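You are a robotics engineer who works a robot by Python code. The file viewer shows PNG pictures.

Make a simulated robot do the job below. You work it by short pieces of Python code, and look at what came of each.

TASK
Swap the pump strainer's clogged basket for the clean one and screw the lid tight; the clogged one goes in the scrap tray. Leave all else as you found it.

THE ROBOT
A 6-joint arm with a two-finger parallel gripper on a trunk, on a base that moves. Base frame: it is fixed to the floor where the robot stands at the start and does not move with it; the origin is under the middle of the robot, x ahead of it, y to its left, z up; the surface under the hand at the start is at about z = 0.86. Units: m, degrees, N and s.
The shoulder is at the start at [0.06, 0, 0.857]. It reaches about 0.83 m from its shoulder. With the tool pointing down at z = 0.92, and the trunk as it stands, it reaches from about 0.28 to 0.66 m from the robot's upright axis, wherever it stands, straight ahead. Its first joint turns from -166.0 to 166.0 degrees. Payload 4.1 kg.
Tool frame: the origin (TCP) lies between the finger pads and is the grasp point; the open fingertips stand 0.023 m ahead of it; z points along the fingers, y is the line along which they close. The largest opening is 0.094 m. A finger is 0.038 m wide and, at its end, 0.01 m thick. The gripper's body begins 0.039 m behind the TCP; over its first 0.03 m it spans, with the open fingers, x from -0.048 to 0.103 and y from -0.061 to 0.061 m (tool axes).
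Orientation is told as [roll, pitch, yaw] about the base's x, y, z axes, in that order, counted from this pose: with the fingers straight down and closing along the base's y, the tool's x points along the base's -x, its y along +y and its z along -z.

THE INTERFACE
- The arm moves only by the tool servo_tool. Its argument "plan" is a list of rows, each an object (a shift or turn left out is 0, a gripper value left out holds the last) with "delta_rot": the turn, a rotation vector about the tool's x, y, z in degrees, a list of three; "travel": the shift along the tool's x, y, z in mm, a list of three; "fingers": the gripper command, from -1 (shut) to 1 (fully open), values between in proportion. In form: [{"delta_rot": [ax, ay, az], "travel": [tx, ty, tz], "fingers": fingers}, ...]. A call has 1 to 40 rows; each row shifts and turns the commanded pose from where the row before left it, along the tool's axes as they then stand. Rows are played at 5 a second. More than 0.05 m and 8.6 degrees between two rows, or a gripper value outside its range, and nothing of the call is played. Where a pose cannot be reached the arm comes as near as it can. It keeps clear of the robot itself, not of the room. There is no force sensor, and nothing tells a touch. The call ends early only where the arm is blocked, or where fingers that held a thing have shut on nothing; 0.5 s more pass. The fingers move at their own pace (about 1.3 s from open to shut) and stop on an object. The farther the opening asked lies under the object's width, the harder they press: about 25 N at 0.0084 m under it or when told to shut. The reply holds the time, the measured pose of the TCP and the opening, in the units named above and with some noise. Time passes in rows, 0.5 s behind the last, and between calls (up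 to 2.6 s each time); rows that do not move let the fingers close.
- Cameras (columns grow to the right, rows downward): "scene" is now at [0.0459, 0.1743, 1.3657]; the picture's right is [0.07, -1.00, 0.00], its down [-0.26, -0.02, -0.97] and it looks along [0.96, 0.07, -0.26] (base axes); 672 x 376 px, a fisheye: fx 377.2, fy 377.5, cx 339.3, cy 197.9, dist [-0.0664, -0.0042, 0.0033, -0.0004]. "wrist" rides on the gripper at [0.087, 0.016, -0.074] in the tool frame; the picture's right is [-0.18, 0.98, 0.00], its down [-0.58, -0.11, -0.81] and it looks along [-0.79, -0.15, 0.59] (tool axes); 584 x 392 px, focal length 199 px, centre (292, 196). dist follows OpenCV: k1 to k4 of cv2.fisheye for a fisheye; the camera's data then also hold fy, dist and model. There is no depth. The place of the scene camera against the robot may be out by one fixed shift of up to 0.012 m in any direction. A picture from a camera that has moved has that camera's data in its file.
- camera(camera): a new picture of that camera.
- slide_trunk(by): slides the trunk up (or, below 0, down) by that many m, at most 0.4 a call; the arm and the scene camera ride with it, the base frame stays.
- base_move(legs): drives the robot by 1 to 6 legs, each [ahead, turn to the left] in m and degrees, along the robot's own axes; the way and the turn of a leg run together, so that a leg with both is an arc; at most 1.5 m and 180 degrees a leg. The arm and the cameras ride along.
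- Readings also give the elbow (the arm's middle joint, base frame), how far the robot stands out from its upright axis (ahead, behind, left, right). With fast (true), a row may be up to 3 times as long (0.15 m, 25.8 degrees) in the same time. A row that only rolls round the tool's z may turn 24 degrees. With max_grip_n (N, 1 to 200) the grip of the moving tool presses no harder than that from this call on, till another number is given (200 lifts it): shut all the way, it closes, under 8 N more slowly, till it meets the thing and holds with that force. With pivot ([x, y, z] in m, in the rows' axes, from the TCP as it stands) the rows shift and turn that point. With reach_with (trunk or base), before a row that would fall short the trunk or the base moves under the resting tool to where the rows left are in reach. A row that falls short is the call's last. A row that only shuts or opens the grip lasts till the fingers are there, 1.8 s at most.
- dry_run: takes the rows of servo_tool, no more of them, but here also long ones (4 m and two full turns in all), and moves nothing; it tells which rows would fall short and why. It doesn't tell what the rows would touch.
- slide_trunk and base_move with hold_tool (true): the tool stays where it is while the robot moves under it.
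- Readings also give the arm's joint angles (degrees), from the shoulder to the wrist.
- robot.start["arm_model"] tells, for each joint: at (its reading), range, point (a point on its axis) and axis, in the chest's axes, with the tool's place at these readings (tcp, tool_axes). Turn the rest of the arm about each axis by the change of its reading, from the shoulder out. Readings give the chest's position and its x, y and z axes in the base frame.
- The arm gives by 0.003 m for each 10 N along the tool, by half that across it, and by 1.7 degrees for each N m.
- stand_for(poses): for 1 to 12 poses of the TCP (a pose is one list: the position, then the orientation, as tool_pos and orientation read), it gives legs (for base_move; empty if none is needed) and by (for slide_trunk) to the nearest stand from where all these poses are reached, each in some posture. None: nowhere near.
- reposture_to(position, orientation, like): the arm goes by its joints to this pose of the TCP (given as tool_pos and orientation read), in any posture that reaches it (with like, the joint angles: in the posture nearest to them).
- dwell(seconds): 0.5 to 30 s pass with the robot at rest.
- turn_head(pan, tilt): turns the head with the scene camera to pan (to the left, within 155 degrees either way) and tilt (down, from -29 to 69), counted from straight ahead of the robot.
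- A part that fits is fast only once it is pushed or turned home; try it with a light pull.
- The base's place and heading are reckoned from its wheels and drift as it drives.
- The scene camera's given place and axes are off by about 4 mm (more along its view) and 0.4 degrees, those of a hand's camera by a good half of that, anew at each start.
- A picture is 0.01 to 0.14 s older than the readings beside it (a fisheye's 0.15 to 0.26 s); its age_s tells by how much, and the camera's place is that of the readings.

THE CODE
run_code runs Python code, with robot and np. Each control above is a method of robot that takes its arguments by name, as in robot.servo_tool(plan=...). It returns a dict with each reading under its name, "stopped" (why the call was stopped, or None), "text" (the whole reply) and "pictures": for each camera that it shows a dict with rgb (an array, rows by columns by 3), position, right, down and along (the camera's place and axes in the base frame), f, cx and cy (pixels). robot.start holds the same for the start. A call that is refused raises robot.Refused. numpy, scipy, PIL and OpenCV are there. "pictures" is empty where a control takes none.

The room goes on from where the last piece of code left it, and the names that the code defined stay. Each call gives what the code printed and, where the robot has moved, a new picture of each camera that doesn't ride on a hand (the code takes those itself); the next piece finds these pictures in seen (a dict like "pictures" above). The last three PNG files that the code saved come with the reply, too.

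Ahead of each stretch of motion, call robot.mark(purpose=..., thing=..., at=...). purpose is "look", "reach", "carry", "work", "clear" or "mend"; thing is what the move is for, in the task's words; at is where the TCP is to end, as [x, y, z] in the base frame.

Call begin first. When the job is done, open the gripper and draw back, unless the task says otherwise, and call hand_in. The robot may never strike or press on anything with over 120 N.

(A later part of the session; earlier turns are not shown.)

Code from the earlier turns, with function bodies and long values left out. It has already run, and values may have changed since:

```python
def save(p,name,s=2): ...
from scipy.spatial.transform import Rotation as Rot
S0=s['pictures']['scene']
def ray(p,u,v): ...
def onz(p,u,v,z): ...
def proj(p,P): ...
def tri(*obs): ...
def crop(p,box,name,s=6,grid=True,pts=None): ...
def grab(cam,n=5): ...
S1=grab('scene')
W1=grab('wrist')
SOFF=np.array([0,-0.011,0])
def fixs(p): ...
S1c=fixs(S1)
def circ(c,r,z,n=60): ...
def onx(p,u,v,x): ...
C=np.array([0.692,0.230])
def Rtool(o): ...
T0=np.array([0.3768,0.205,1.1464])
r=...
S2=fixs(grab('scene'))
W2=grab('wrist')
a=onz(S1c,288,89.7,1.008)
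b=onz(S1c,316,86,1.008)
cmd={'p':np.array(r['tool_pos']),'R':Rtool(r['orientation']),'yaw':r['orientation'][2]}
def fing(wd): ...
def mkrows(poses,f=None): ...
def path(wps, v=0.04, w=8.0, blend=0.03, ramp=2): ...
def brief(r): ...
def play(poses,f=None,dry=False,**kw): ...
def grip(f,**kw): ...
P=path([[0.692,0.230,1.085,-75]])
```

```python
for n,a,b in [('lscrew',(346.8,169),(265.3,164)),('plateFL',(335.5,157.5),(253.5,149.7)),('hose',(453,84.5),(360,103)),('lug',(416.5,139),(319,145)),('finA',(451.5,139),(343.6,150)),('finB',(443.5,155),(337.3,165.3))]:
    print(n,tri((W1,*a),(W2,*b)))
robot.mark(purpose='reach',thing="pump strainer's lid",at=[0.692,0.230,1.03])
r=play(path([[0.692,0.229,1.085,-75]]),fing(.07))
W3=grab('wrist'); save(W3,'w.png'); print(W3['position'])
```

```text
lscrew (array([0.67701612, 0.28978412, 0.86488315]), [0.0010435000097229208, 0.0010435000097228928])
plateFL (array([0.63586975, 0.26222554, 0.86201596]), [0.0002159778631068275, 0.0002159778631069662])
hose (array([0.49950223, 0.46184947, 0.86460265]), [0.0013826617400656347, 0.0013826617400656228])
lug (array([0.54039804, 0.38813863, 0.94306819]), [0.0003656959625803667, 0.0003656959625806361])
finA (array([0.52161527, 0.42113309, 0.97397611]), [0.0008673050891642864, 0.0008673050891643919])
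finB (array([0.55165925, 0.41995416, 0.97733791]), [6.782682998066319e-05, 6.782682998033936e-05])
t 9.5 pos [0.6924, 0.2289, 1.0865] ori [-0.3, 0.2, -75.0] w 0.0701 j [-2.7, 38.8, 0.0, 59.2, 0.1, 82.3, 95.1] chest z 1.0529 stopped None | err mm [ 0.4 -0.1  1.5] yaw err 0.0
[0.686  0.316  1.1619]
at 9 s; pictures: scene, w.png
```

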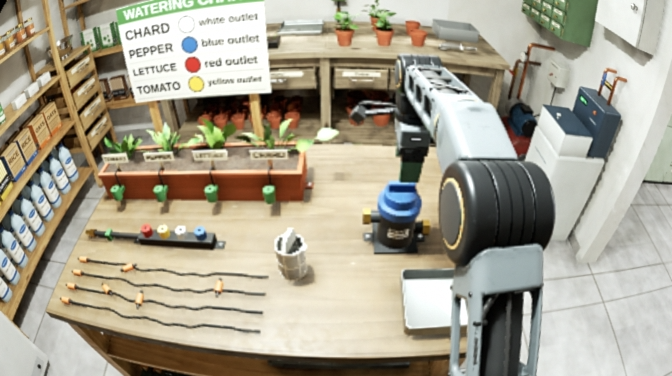

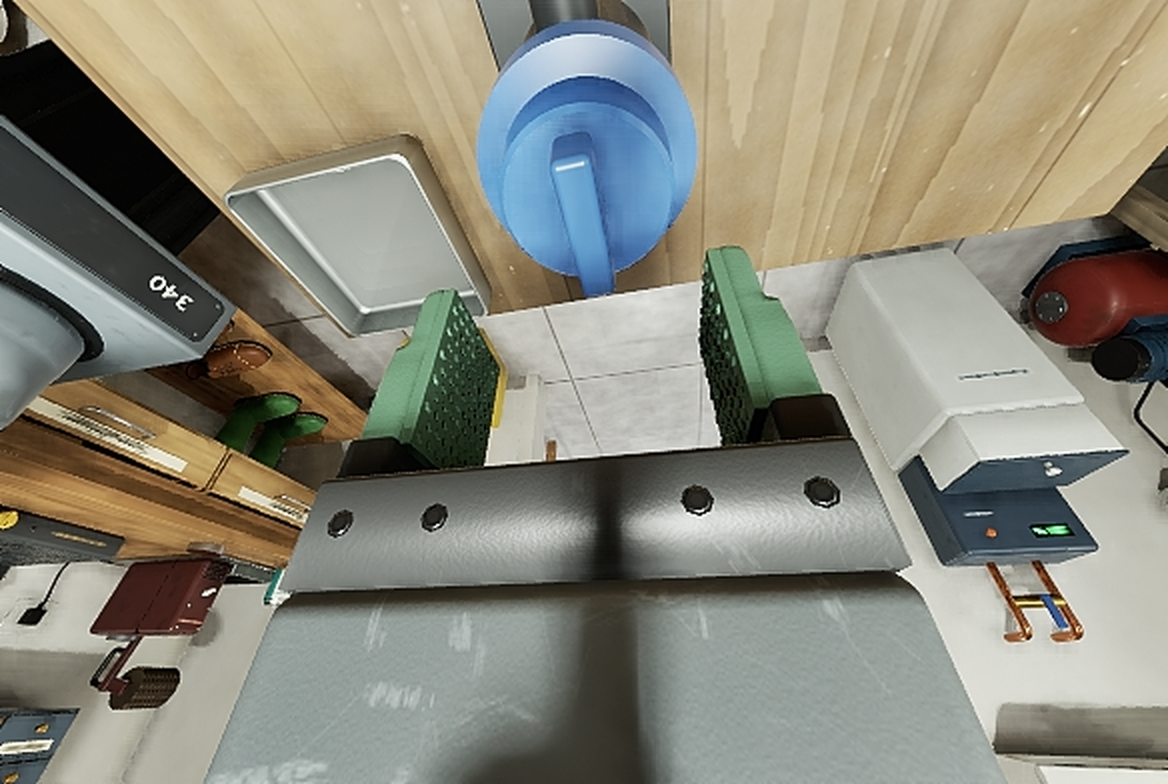

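```python
S3=fixs(grab('scene'))
crop(W3,(225,0,365,160),'a.png',7)
crop(S3,(355,130,445,265),'b.png',8)
crop(S3,(260,215,330,295),'c.png',11)
```

```text
at 9 s; pictures: a.png, b.png, c.png
```

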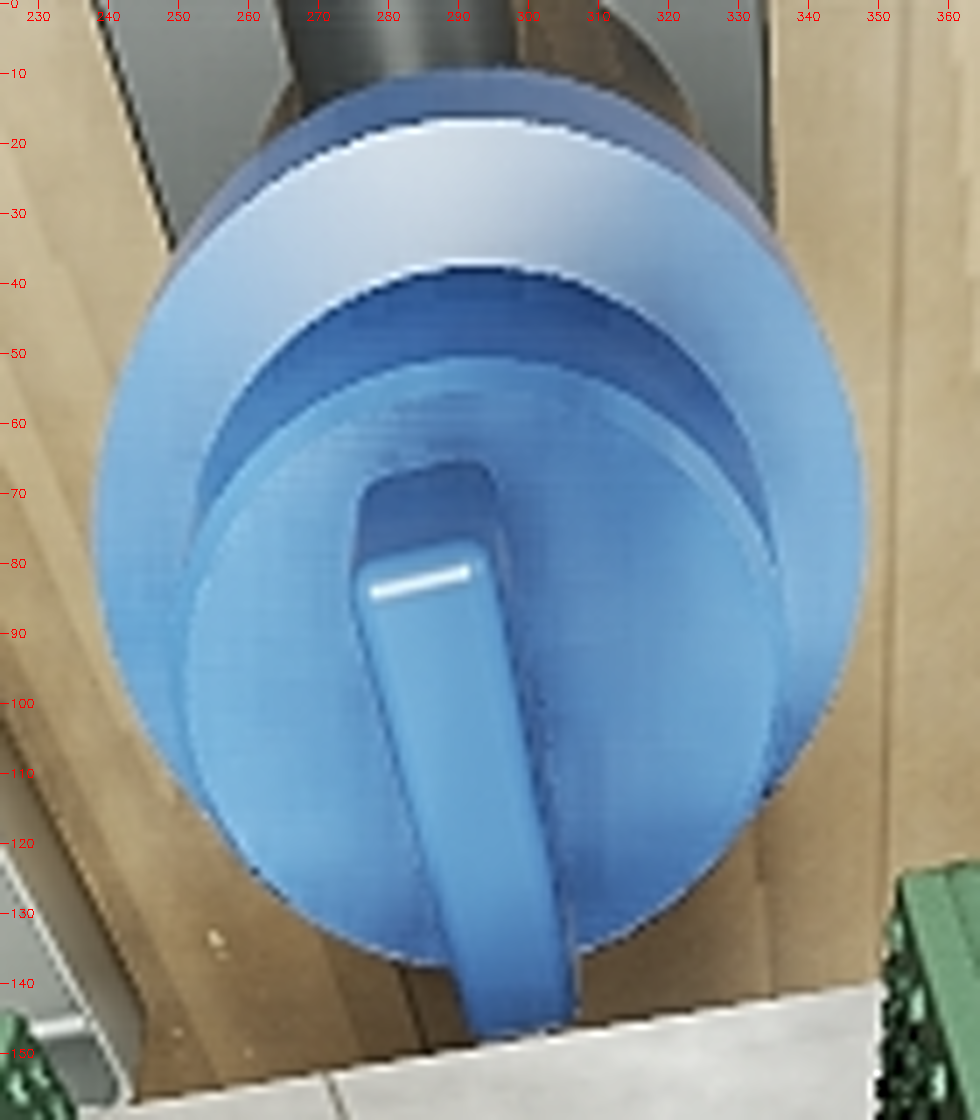

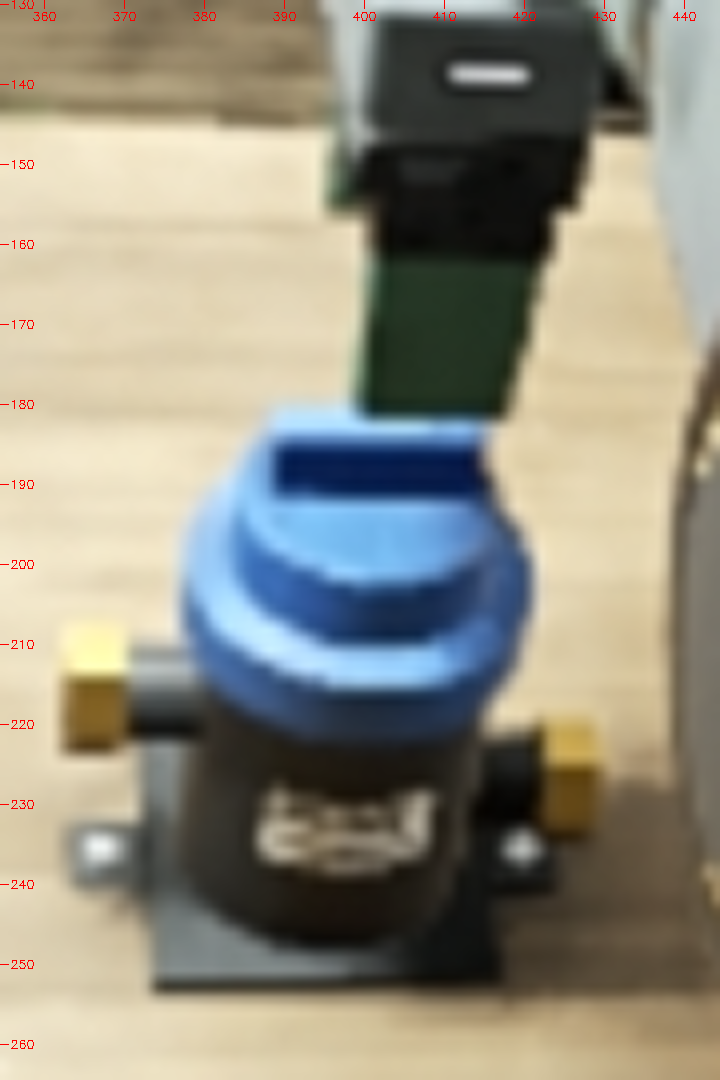

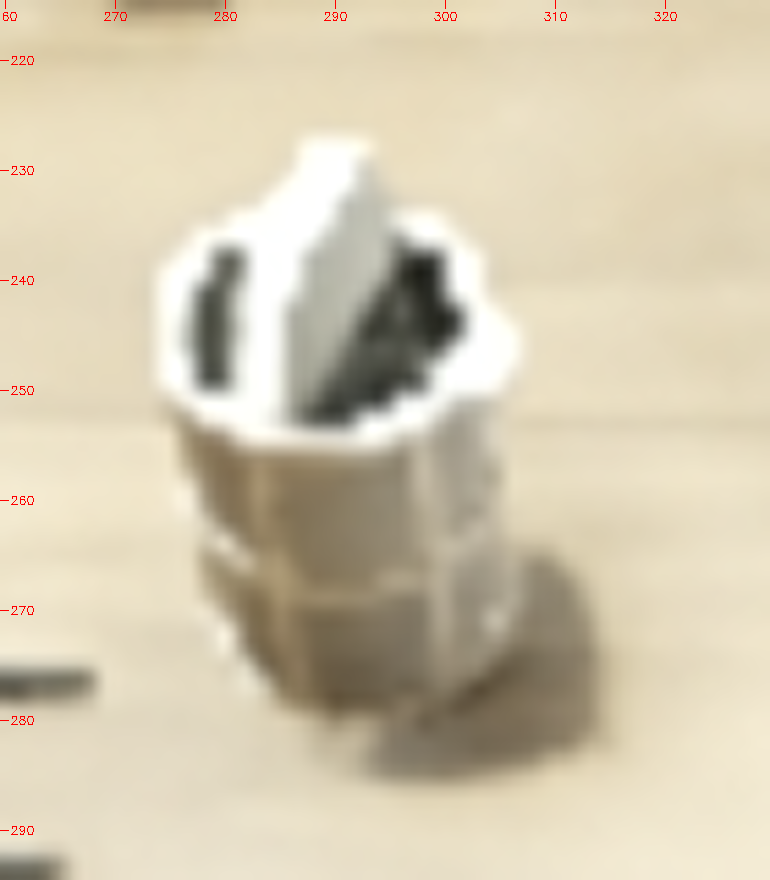

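```python
from scipy.optimize import least_squares
def px(pts,x0,y0,s): return np.array(pts,float)/s+[x0-.5,y0-.5]
def cres(p,uv,c,r,z):
    Q=proj(p,circ(c,r,z,720)); cen=Q.mean(0); out=[]
    for q in uv:
        i=np.argmin(np.linalg.norm(Q-q,axis=1)); t=Q[(i+1)%720]-Q[i-1]; n=np.array([t[1],-t[0]])/np.linalg.norm(t)
        if n@(Q[i]-cen)<0:n=-n
        out.append(n@(q-Q[i]))
    return np.array(out)
A=lambda l:px(l,225,0,7); B=lambda l:px(l,205,135,10); D=lambda l:px(l,280,80,6)
obs=[(W3,'rt',A([(480,118),(350,138),(250,190),(180,265),(120,385),(93,520),(110,660),(165,770),(600,135),(700,190),(785,272),(845,390),(866,520),(850,650),(800,755)])),
(W3,'rb',A([(480,68),(350,90),(280,132),(600,82),(700,137)])),
(W3,'db',A([(480,266),(370,287),(280,345),(215,440),(600,285),(690,350),(755,450)])),
(W3,'dt',A([(480,356),(350,385),(250,460),(190,560),(172,660),(215,820),(300,915),(420,965),(600,948),(700,885),(770,790),(790,650),(760,530),(680,428),(580,372)])),
(W2,'rb',B([(310,498),(400,515),(480,560)])),(W2,'rt',B([(290,578),(380,592),(460,635),(510,710)])),(W2,'db',B([(285,615),(370,630),(435,675)])),(W2,'dt',B([(260,708),(340,718),(410,760)])),
(W1,'rb',D([(200,718),(260,690),(320,685),(380,705)])),(W1,'rt',D([(190,775),(250,740),(310,731),(380,748),(415,780)])),(W1,'db',D([(215,785),(300,753),(370,768)])),(W1,'dt',D([(215,838),(300,807),(370,818)]))]
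def res(x):
    c=x[:2]; m={'rt':(x[2],x[4]),'rb':(x[2],x[5]),'db':(x[3],x[6]),'dt':(x[3],x[7])}
    return np.concatenate([cres(p,uv,c,*m[k]) for p,k,uv in obs])
f=least_squares(res,[.692,.229,.047,.035,.98,.961,.982,1.005],x_scale=.001,diff_step=1e-5); print(f.x.round(4),np.std(f.fun)); LF=f.x
for z in (1.02,1.025,1.03):
    q=[onz(W3,*uv,z) for uv in A([(357,570),(487,540),(573,1025),(470,1040)])]
    print(z,np.mean(q,0).round(4),np.linalg.norm(q[0]-q[1]).round(4),np.linalg.norm(q[1]-q[2]).round(4),np.degrees(np.arctan2(*((q[2]+q[3])-(q[0]+q[1]))[1::-1])).round(1))
print(tri((W3,*A([(420,553)])[0]),(W2,*B([(385,885)])[0])))
print([onz(W3,*uv,.866).round(4) for uv in A([(100,0),(178,245),(765,0),(768,220)])])
crop(W3,(225,0,365,160),'a.png',7,pts=np.vstack([circ(LF,LF[2],LF[4]),circ(LF,LF[2],LF[5]),circ(LF,LF[3],LF[6]),circ(LF,LF[3],LF[7])]))
crop(S3,(355,130,445,265),'b.png',8,pts=np.vstack([circ(LF,LF[2],LF[4]),circ(LF,LF[2],LF[5]),circ(LF,LF[3],LF[6]),circ(LF,LF[3],LF[7])]+[np.array(r['tool_pos'])+Rtool(r['orientation'])@[x,y,.023] for x in np.linspace(-.019,.019,9) for y in(-.035,-.045)]))
crop(W3,(160,105,440,250),'c.png',5,pts=np.array([np.array(r['tool_pos'])+Rtool(r['orientation'])@[x,y,z] for x in (-.019,.019) for y in(-.035,.035) for z in np.linspace(-.022,.023,16)]))
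```

```text
[0.6927 0.2317 0.0476 0.0355 0.9811 0.9603 0.9804 1.0054] 0.5545024675832171
1.02 [0.6929 0.2267 1.02  ] 0.0128 0.0588 -74.6
1.025 [0.6927 0.2298 1.025 ] 0.0123 0.0568 -74.6
1.03 [0.6924 0.233  1.03  ] 0.0119 0.0547 -74.6
(array([0.68502719, 0.25823242, 1.02686189]), [0.00012523737692583182, 0.00012523737692581962])
[array([0.6313, 0.2645, 0.866 ]), array([0.6404, 0.235 , 0.866 ]), array([0.7328, 0.2724, 0.866 ]), array([0.7398, 0.2462, 0.866 ])]
at 9 s; pictures: a.png, b.png, c.png
```

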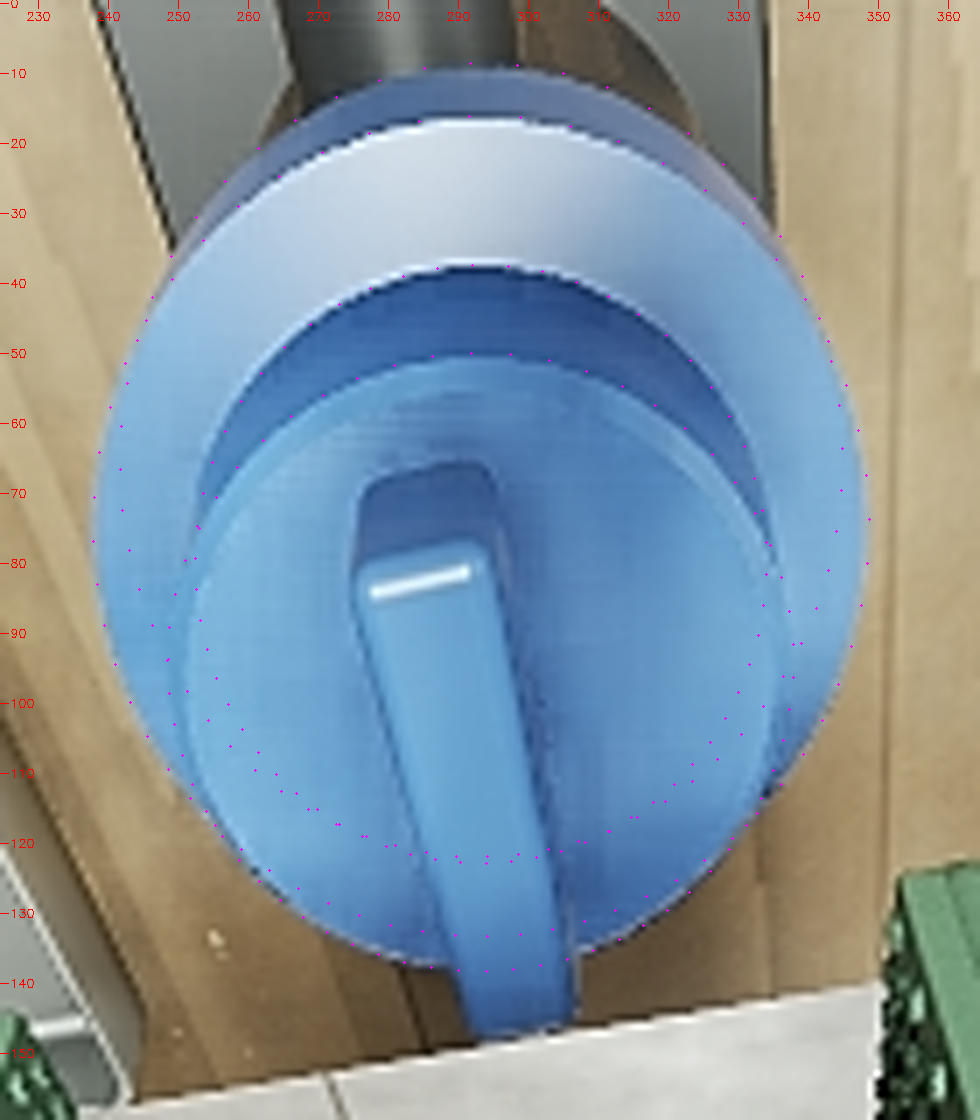

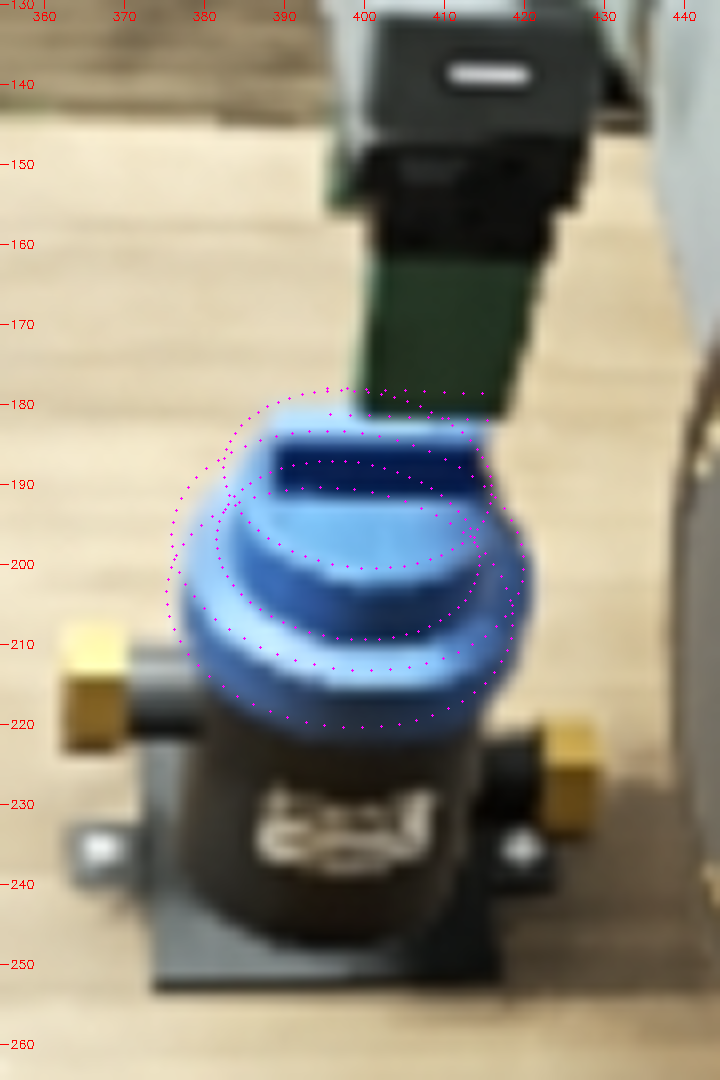

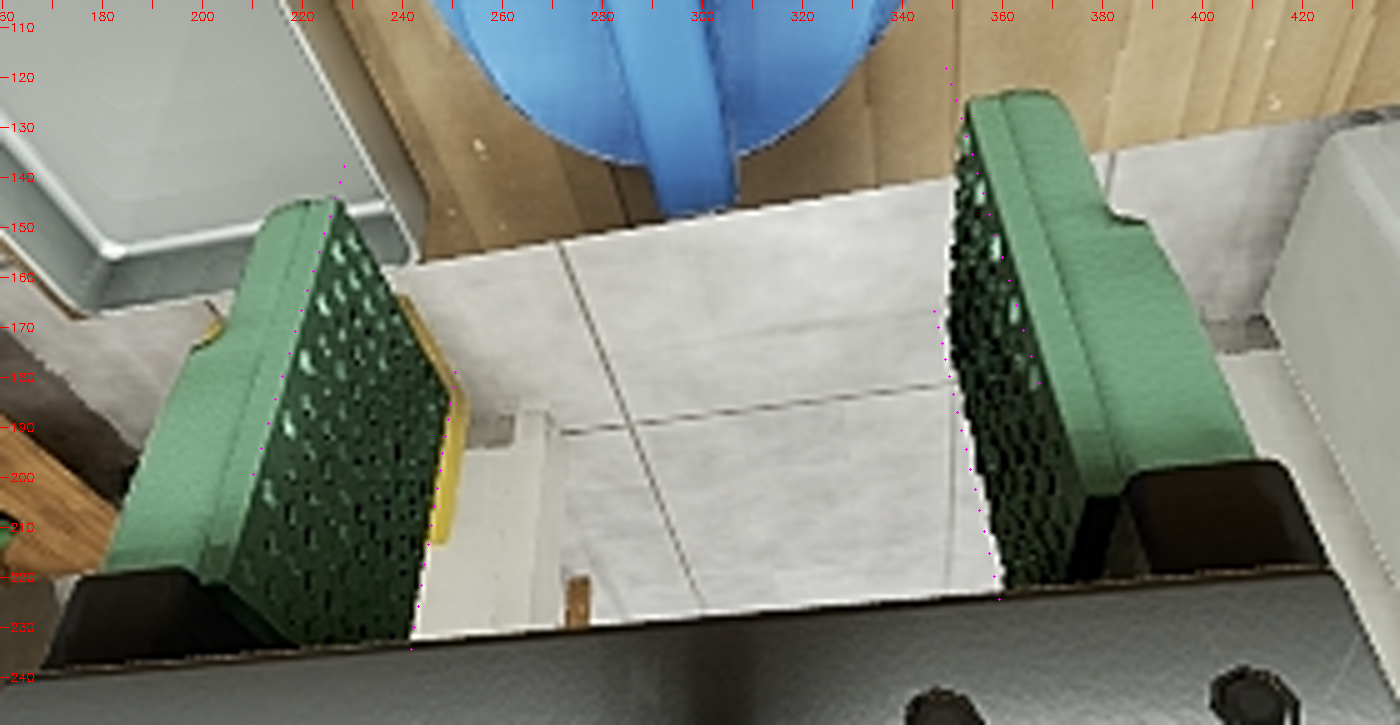

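```python
R3=r
r=play(path([[0.6925,0.2312,1.028,-74.6]],v=.025),fing(.034))
W4=grab('wrist'); R4=r
crop(W4,(190,50,390,245),'a.png',5,pts=np.vstack([circ(LF,LF[2],LF[4]),circ(LF,LF[2],LF[5]),circ(LF,LF[3],LF[6]),circ(LF,LF[3],LF[7])]))
```

```text
t 11.1 pos [0.6949, 0.231, 1.0278] ori [0.0, -0.1, -74.6] w 0.034 j [-3.0, 40.8, 0.0, 65.7, 0.1, 73.5, 94.8] chest z 1.0529 stopped None | err mm [ 2.4 -0.2 -0.2] yaw err 0.0
at 11 s; pictures: scene, a.png
```

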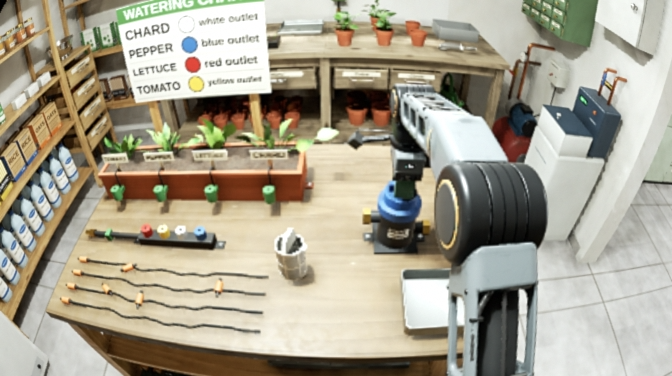

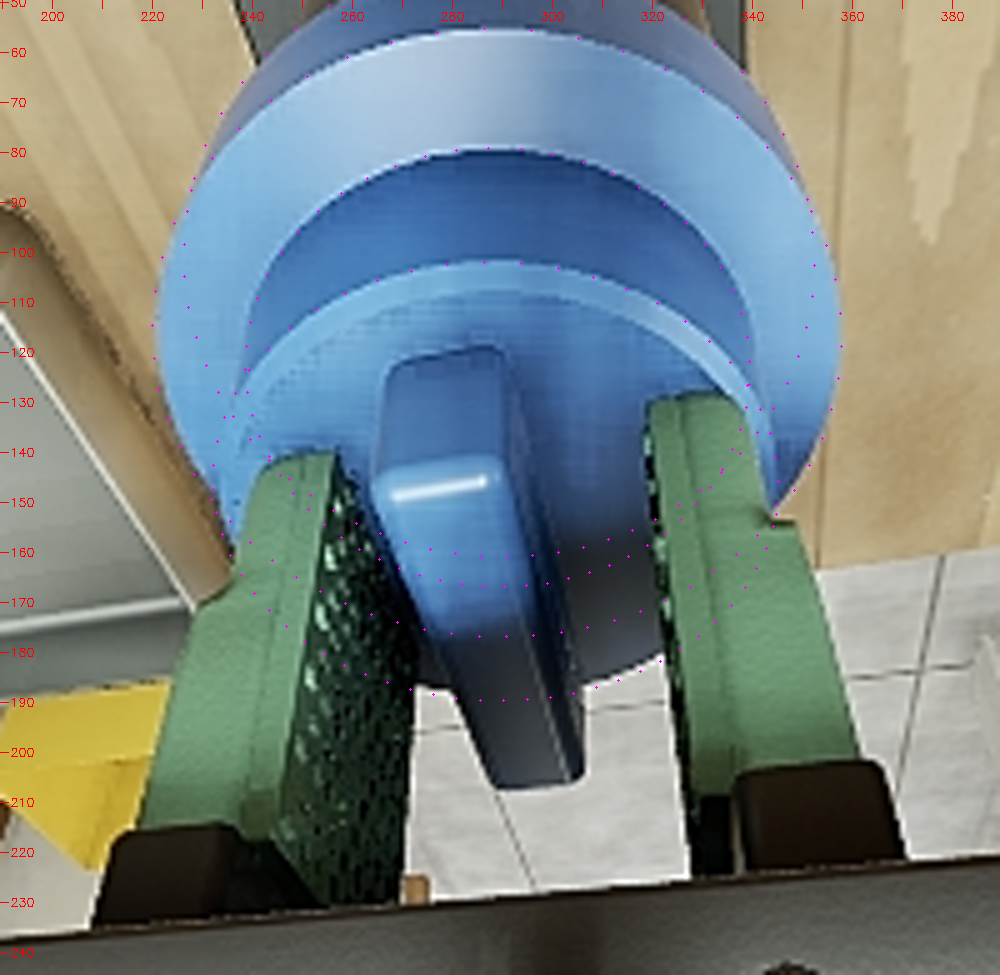

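```python
cmd['p']=cmd['p']+[0.002,0,0]
LC=np.array([0.6927,0.2315])
r=play([[*LC,1.0275,-74.6]]*4,-1); R5=r
W5=grab('wrist',3); crop(W5,(190,40,390,245),'a.png',4)
def twist(to,step=16,ramp=2):
    d=to-cmd['yaw']; n=1
    while True:
        k=np.arange(n); wt=np.minimum(1,np.minimum(k+1,n-k)/(ramp+1))
        if wt.sum()*step>=abs(d): break
        n+=1
    return [[*cmd['p'],cmd['yaw']+d*u] for u in np.cumsum(wt)/wt.sum()]
if not r['stopped'] and 0.007<r['gripper_width']<0.015:
    robot.mark(purpose='work',thing="pump strainer's lid",at=[*LC,1.03])
    r=play(twist(45.4,14)); R6=r
    W6=grab('wrist',3); crop(W6,(190,40,390,245),'b.png',4)
    S6=fixs(grab('scene')); crop(S6,(355,150,445,265),'c.png',8)
```

```text
t 11.9 pos [0.6933, 0.232, 1.0278] ori [-0.1, 0.0, -74.0] w 0.0136 j [-3.1, 40.4, 0.0, 66.5, 0.0, 73.2, 94.4] chest z 1.0529 stopped None | err mm [0.6 0.5 0.3] yaw err 0.6
t 14.5 pos [0.6931, 0.2317, 1.0305] ori [0.0, -0.1, 45.3] w 0.0136 j [-3.1, 40.3, 0.0, 66.3, 0.0, 73.4, -24.9] chest z 1.0529 stopped None | err mm [0.4 0.2 3. ] yaw err -0.1
at 14 s; pictures: scene, a.png, b.png, c.png
```

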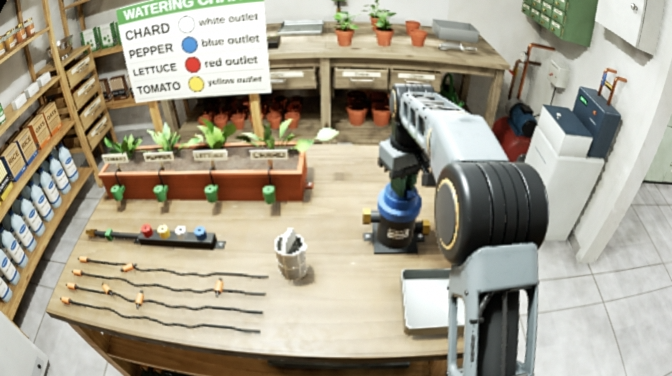

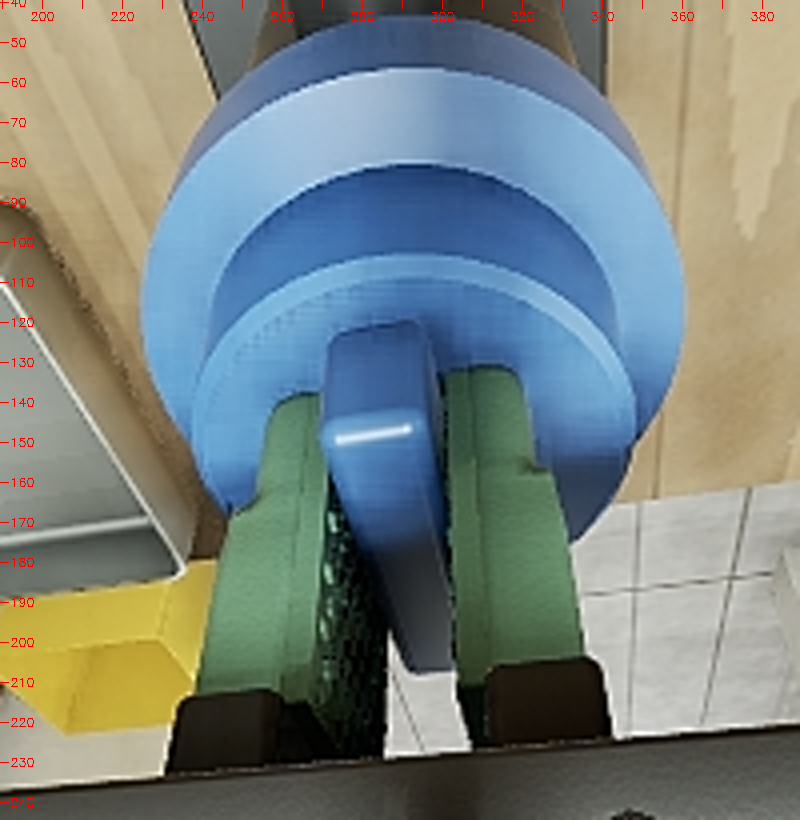

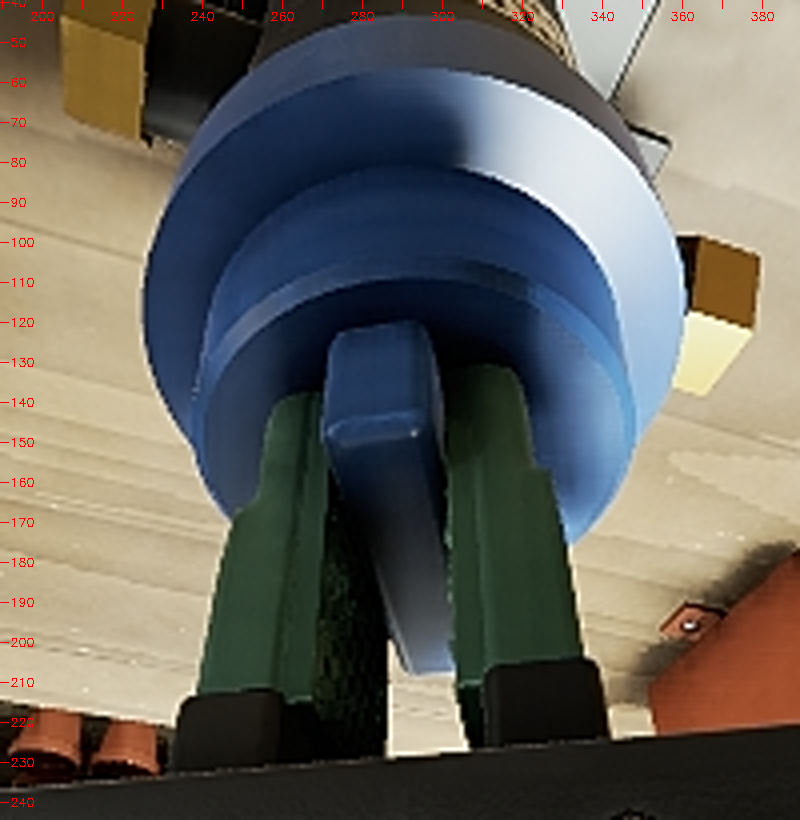

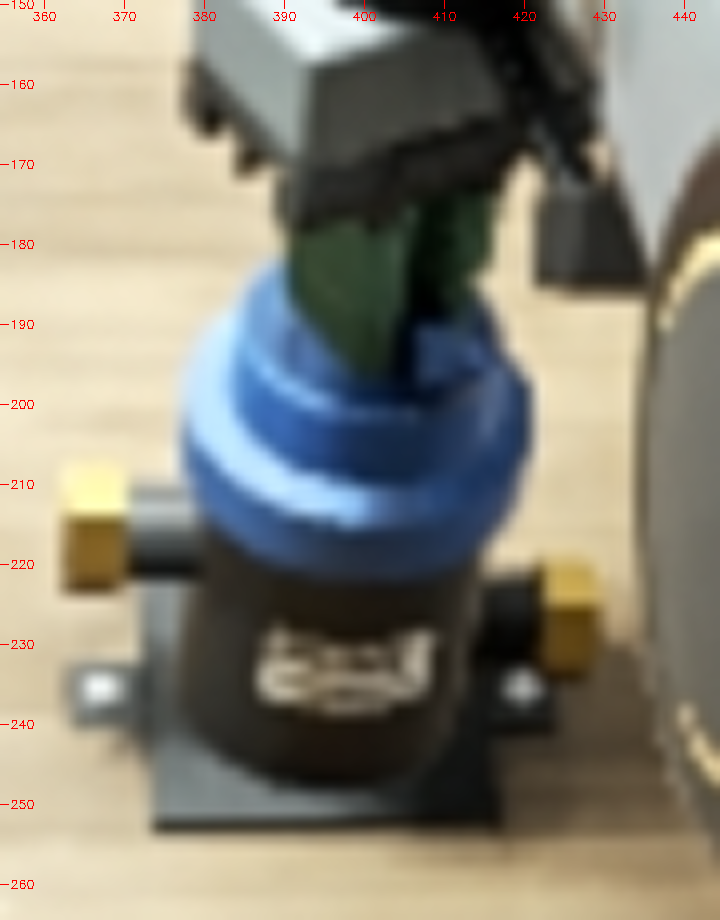

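```python
def helix(to,z0,z1,step=8.5,ramp=1):
    P=np.array(twist(to,step,ramp)); u=(P[:,3]-cmd['yaw'])/(to-cmd['yaw']); P[:,2]=z0+(z1-z0)*u; return P
r=play(helix(189,1.030,1.0360)); R7=r
W7=grab('wrist',3); crop(W7,(190,20,390,245),'b.png',4)
S7=fixs(grab('scene')); crop(S7,(355,150,445,265),'c.png',8)
```

```text
t 18.4 pos [0.6919, 0.2325, 1.0321] ori [-0.1, 0.0, -170.8] w 0.0136 j [-3.1, 40.0, 0.0, 66.5, 0.0, 73.5, -168.7] chest z 1.0536 stopped None | err mm [-0.8  1.  -3.9] yaw err 0.2
at 18 s; pictures: scene, b.png, c.png
```

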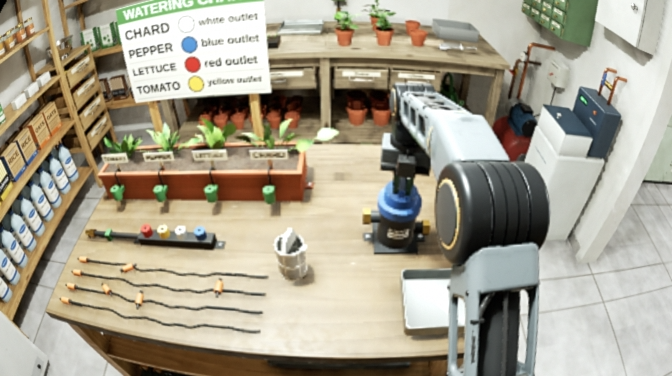

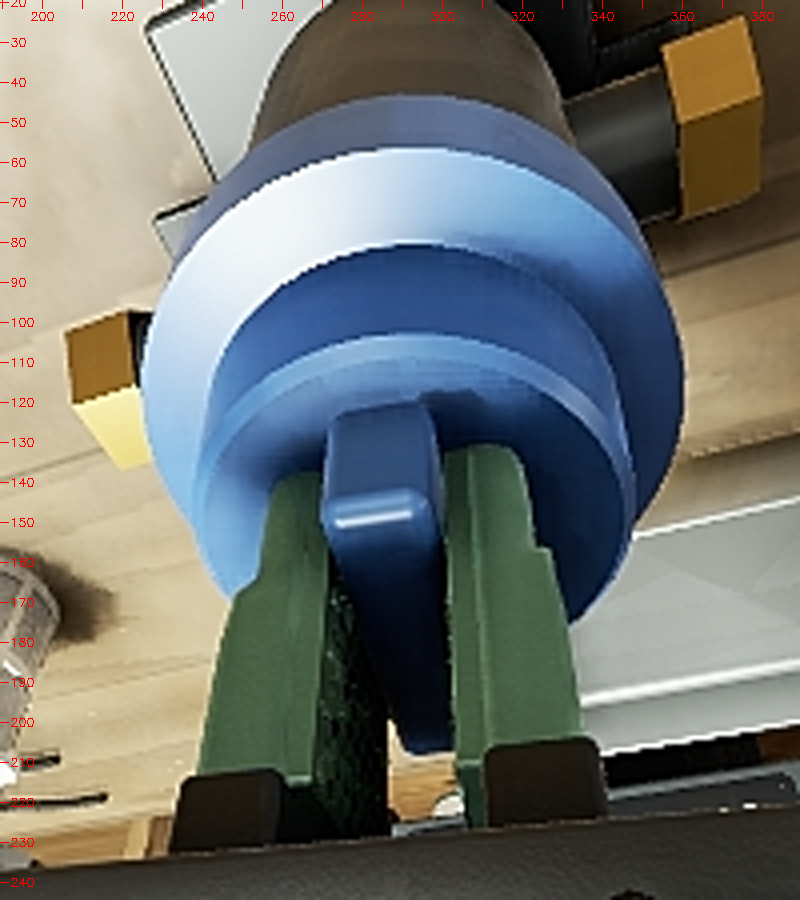

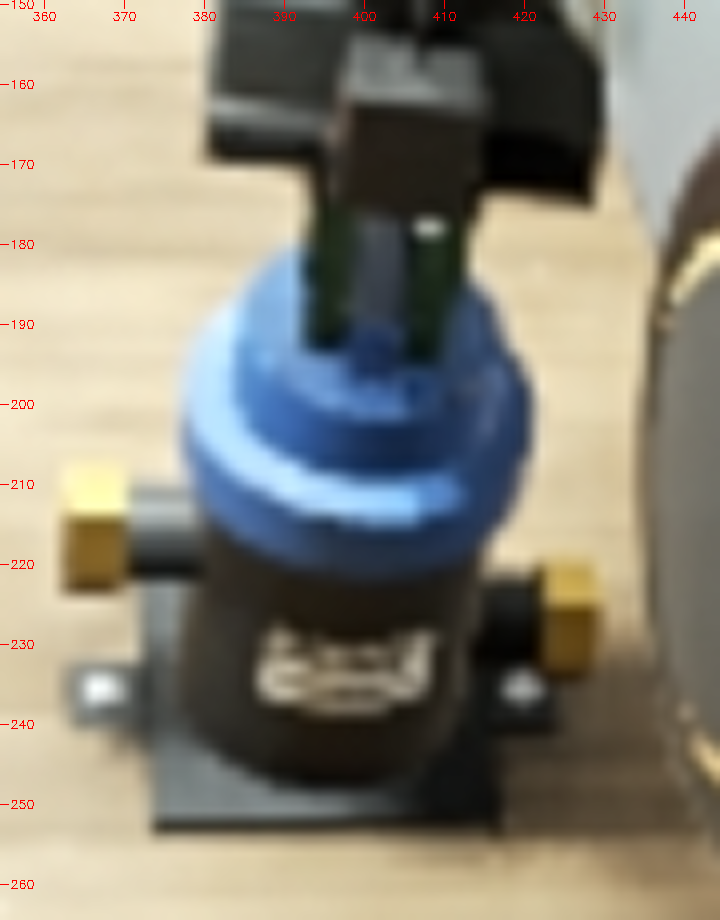

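```python
def playrows(segs,**kw):
    # segs: list of (poses,f) or ('grip',f); one call
    rows=[]; keep=dict(cmd)
    for ps,f in segs:
        if isinstance(ps,str): rows.append({'fingers':f}); continue
        ps=ps() if callable(ps) else ps
        rr,p,R=mkrows(ps,f); rows+=rr; cmd.update(p=p,R=R,yaw=float(ps[-1][3]))
    try: r=robot.servo_tool(plan=rows,**kw)
    except Exception: cmd.update(keep); raise
    print(len(rows),end=' rows: '); brief(r)
    if r['stopped']: print(r['text'])
    return r
LC=np.array([0.6927,0.2318])
r=playrows([([[*LC,1.0318,189]],fing(.072)),('grip',fing(.072)),(lambda:twist(9.2,23,1),None),('grip',-1)]); R8=r
W8=grab('wrist',3); crop(W8,(190,20,390,245),'a.png',4)
if not r['stopped'] and 0.011<r['gripper_width']<0.015:
    r=play(helix(121,1.033,1.0368)); R9=r
    W9=grab('wrist',3); crop(W9,(190,20,390,245),'b.png',4)
    S9=fixs(grab('scene')); crop(S9,(355,150,445,265),'c.png',8)
```

```text
12 rows: t 22.2 pos [0.6913, 0.2311, 1.0339] ori [0.0, -0.1, 9.0] w 0.0136 j [-3.2, 40.0, 0.0, 66.1, -0.1, 73.7, 11.5] chest z 1.055 stopped None | err mm [-1.4 -0.7  2.1] yaw err -0.2
t 25.6 pos [0.6936, 0.2313, 1.0356] ori [0.0, -0.1, 121.1] w 0.0135 j [-3.1, 39.9, 0.0, 66.0, 0.1, 74.1, -100.7] chest z 1.0549 stopped None | err mm [ 0.9 -0.5 -1.2] yaw err 0.1
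at 26 s; pictures: scene, a.png, b.png, c.png
```

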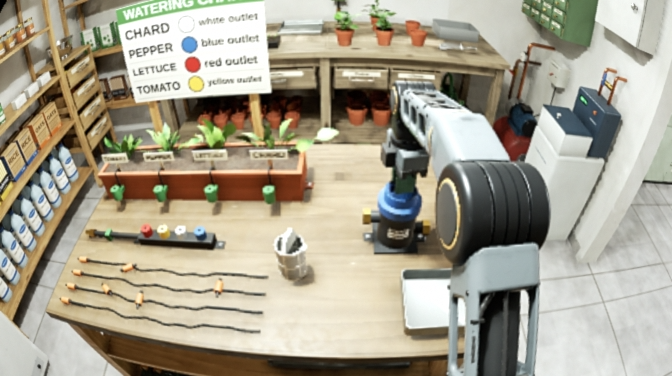

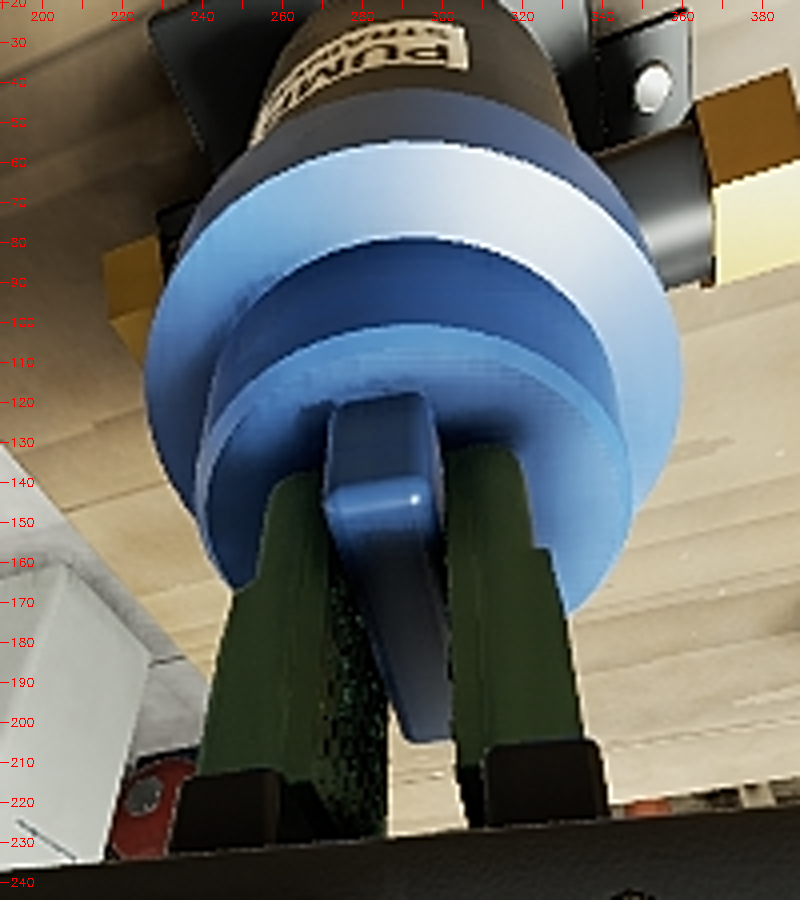

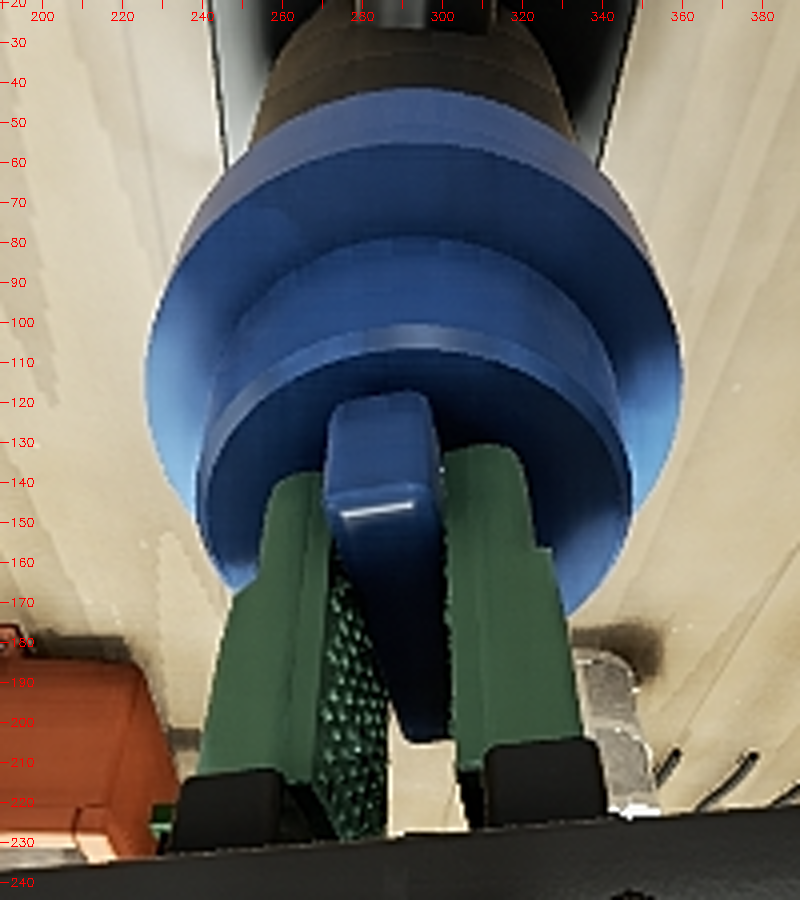

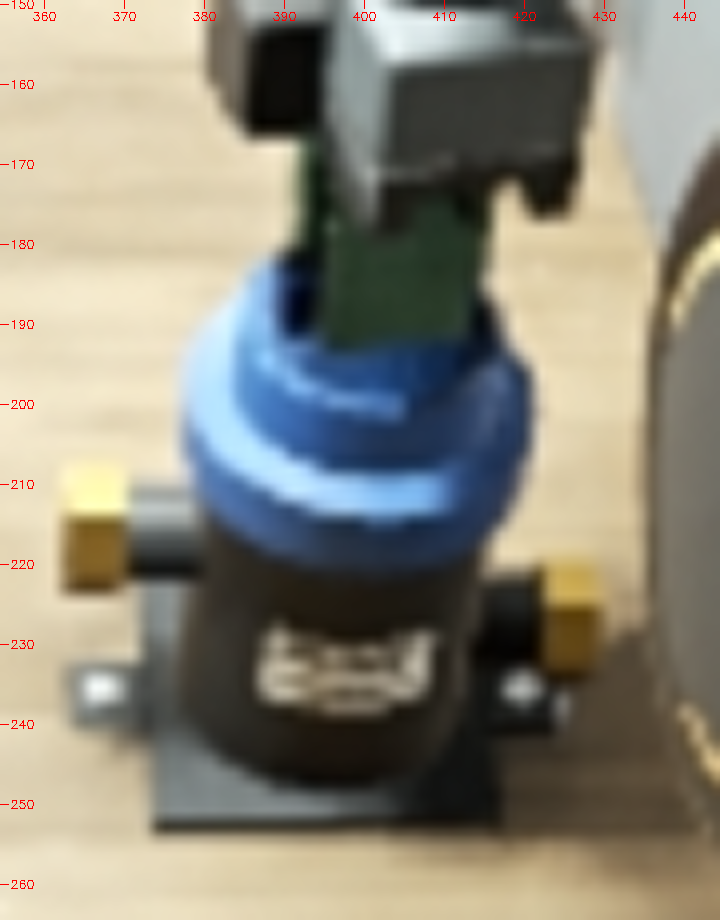

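```python
r=play(helix(190.5,1.0368,1.0380)); R10=r
W10=grab('wrist',3); crop(W10,(190,0,390,245),'b.png',4)
S10=fixs(grab('scene')); crop(S10,(355,150,445,265),'c.png',8)
```

```text
t 27.8 pos [0.6929, 0.232, 1.0352] ori [0.0, -0.2, -169.6] w 0.0135 j [-3.1, 40.0, 0.0, 65.7, 0.0, 74.4, -170.0] chest z 1.055 stopped None | err mm [ 0.2  0.2 -2.8] yaw err -0.1
at 28 s; pictures: scene, b.png, c.png
```

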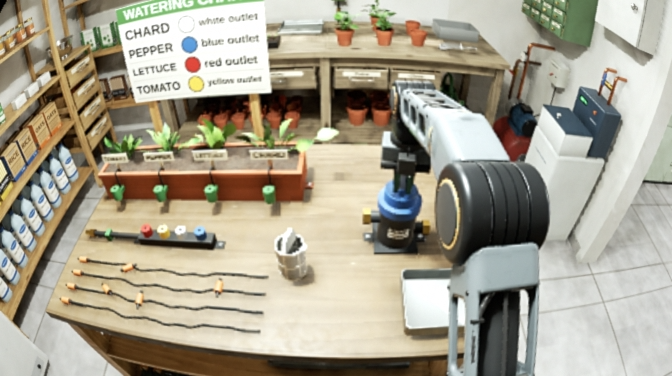

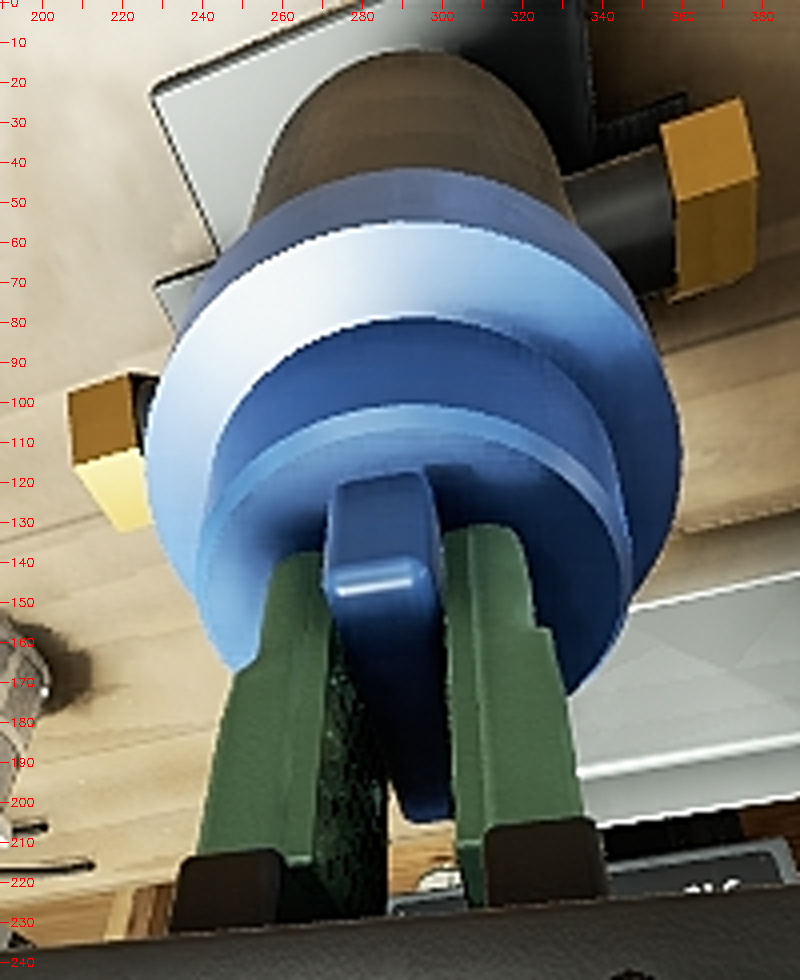

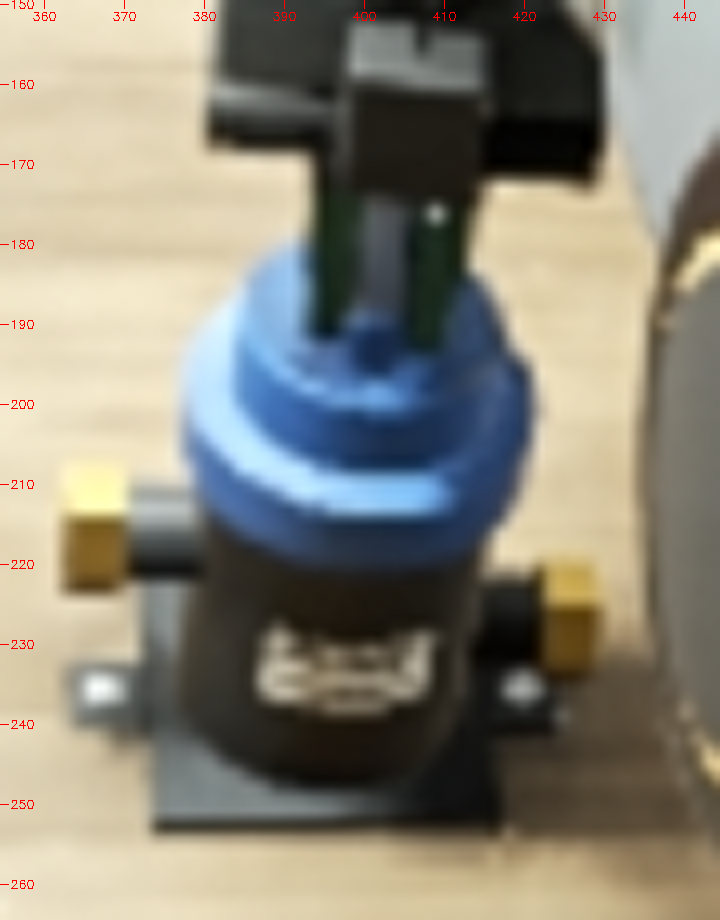

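```python
print([robot.camera(camera='wrist')['pictures']['wrist']['position'].tolist() for i in range(4)])
M=robot.start['arm_model']
def fk(r):
    T=np.eye(4)
    for a,a0,pt,ax in zip(r['joint angles'],M['at'],M['point'],M['axis']):
        if np.linalg.norm(ax)<.5: continue
        Rm=Rot.from_rotvec(np.radians(a-a0)*np.array(ax)/np.linalg.norm(ax)).as_matrix(); Ti=np.eye(4); Ti[:3,:3]=Rm; Ti[:3,3]=pt-Rm@pt; T=T@Ti
    return np.array(r['chest position'])+np.array(r['chest axes']).T@(T@[*M['tcp'],1])[:3]
for n,(rr,ww) in enumerate([(R3,W3),(R4,W4),(R5,W5),(R6,W6),(R7,W7),(R8,W8),(R9,W9),(R10,W10)],3):
    print(n,rr['tool_pos'],fk(rr).round(4),ww['position'].round(4),(Rtool(rr['orientation']).T@(ww['position']-rr['tool_pos'])).round(4),rr['elbow'])
save(W7,'a.png');save(W10,'b.png')
```

```text
[[0.782, 0.2314, 1.1105], [0.782, 0.2314, 1.1105], [0.782, 0.2314, 1.1105], [0.782, 0.2314, 1.1105]]
3 [0.6924, 0.2289, 1.0865] [0.6922 0.2284 1.0855] [0.686  0.316  1.1619] [ 0.0861  0.016  -0.0752] [0.3744, 0.111, 1.276]
4 [0.6949, 0.231, 1.0278] [0.6942 0.2322 1.0276] [0.6875 0.3195 1.1025] [ 0.0872  0.0164 -0.0749] [0.3846, 0.1142, 1.2661]
5 [0.6933, 0.232, 1.0278] [0.6918 0.232  1.027 ] [0.6846 0.3199 1.1038] [ 0.0869  0.0157 -0.076 ] [0.3816, 0.1168, 1.2684]
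6 [0.6931, 0.2317, 1.0305] [0.6921 0.2321 1.0291] [0.6202 0.1808 1.1044] [ 0.0873  0.016  -0.0741] [0.3798, 0.1143, 1.2677]
7 [0.6919, 0.2325, 1.0321] [0.6925 0.2315 1.031 ] [0.7813 0.2289 1.1067] [ 0.0877  0.0177 -0.0746] [0.3808, 0.1145, 1.2697]
8 [0.6913, 0.2311, 1.0339] [0.6926 0.232  1.0352] [0.6032 0.2333 1.1097] [ 0.0865  0.016  -0.076 ] [0.3808, 0.1145, 1.2697]
9 [0.6936, 0.2313, 1.0356] [0.6925 0.2317 1.0363] [0.7238 0.1475 1.1103] [ 0.0872  0.0174 -0.0749] [0.3807, 0.1158, 1.266]
10 [0.6929, 0.232, 1.0352] [0.6927 0.2316 1.0373] [0.782  0.2314 1.1105] [ 0.0873  0.0167 -0.0756] [0.3808, 0.1145, 1.2702]
at 28 s; pictures: a.png, b.png
```

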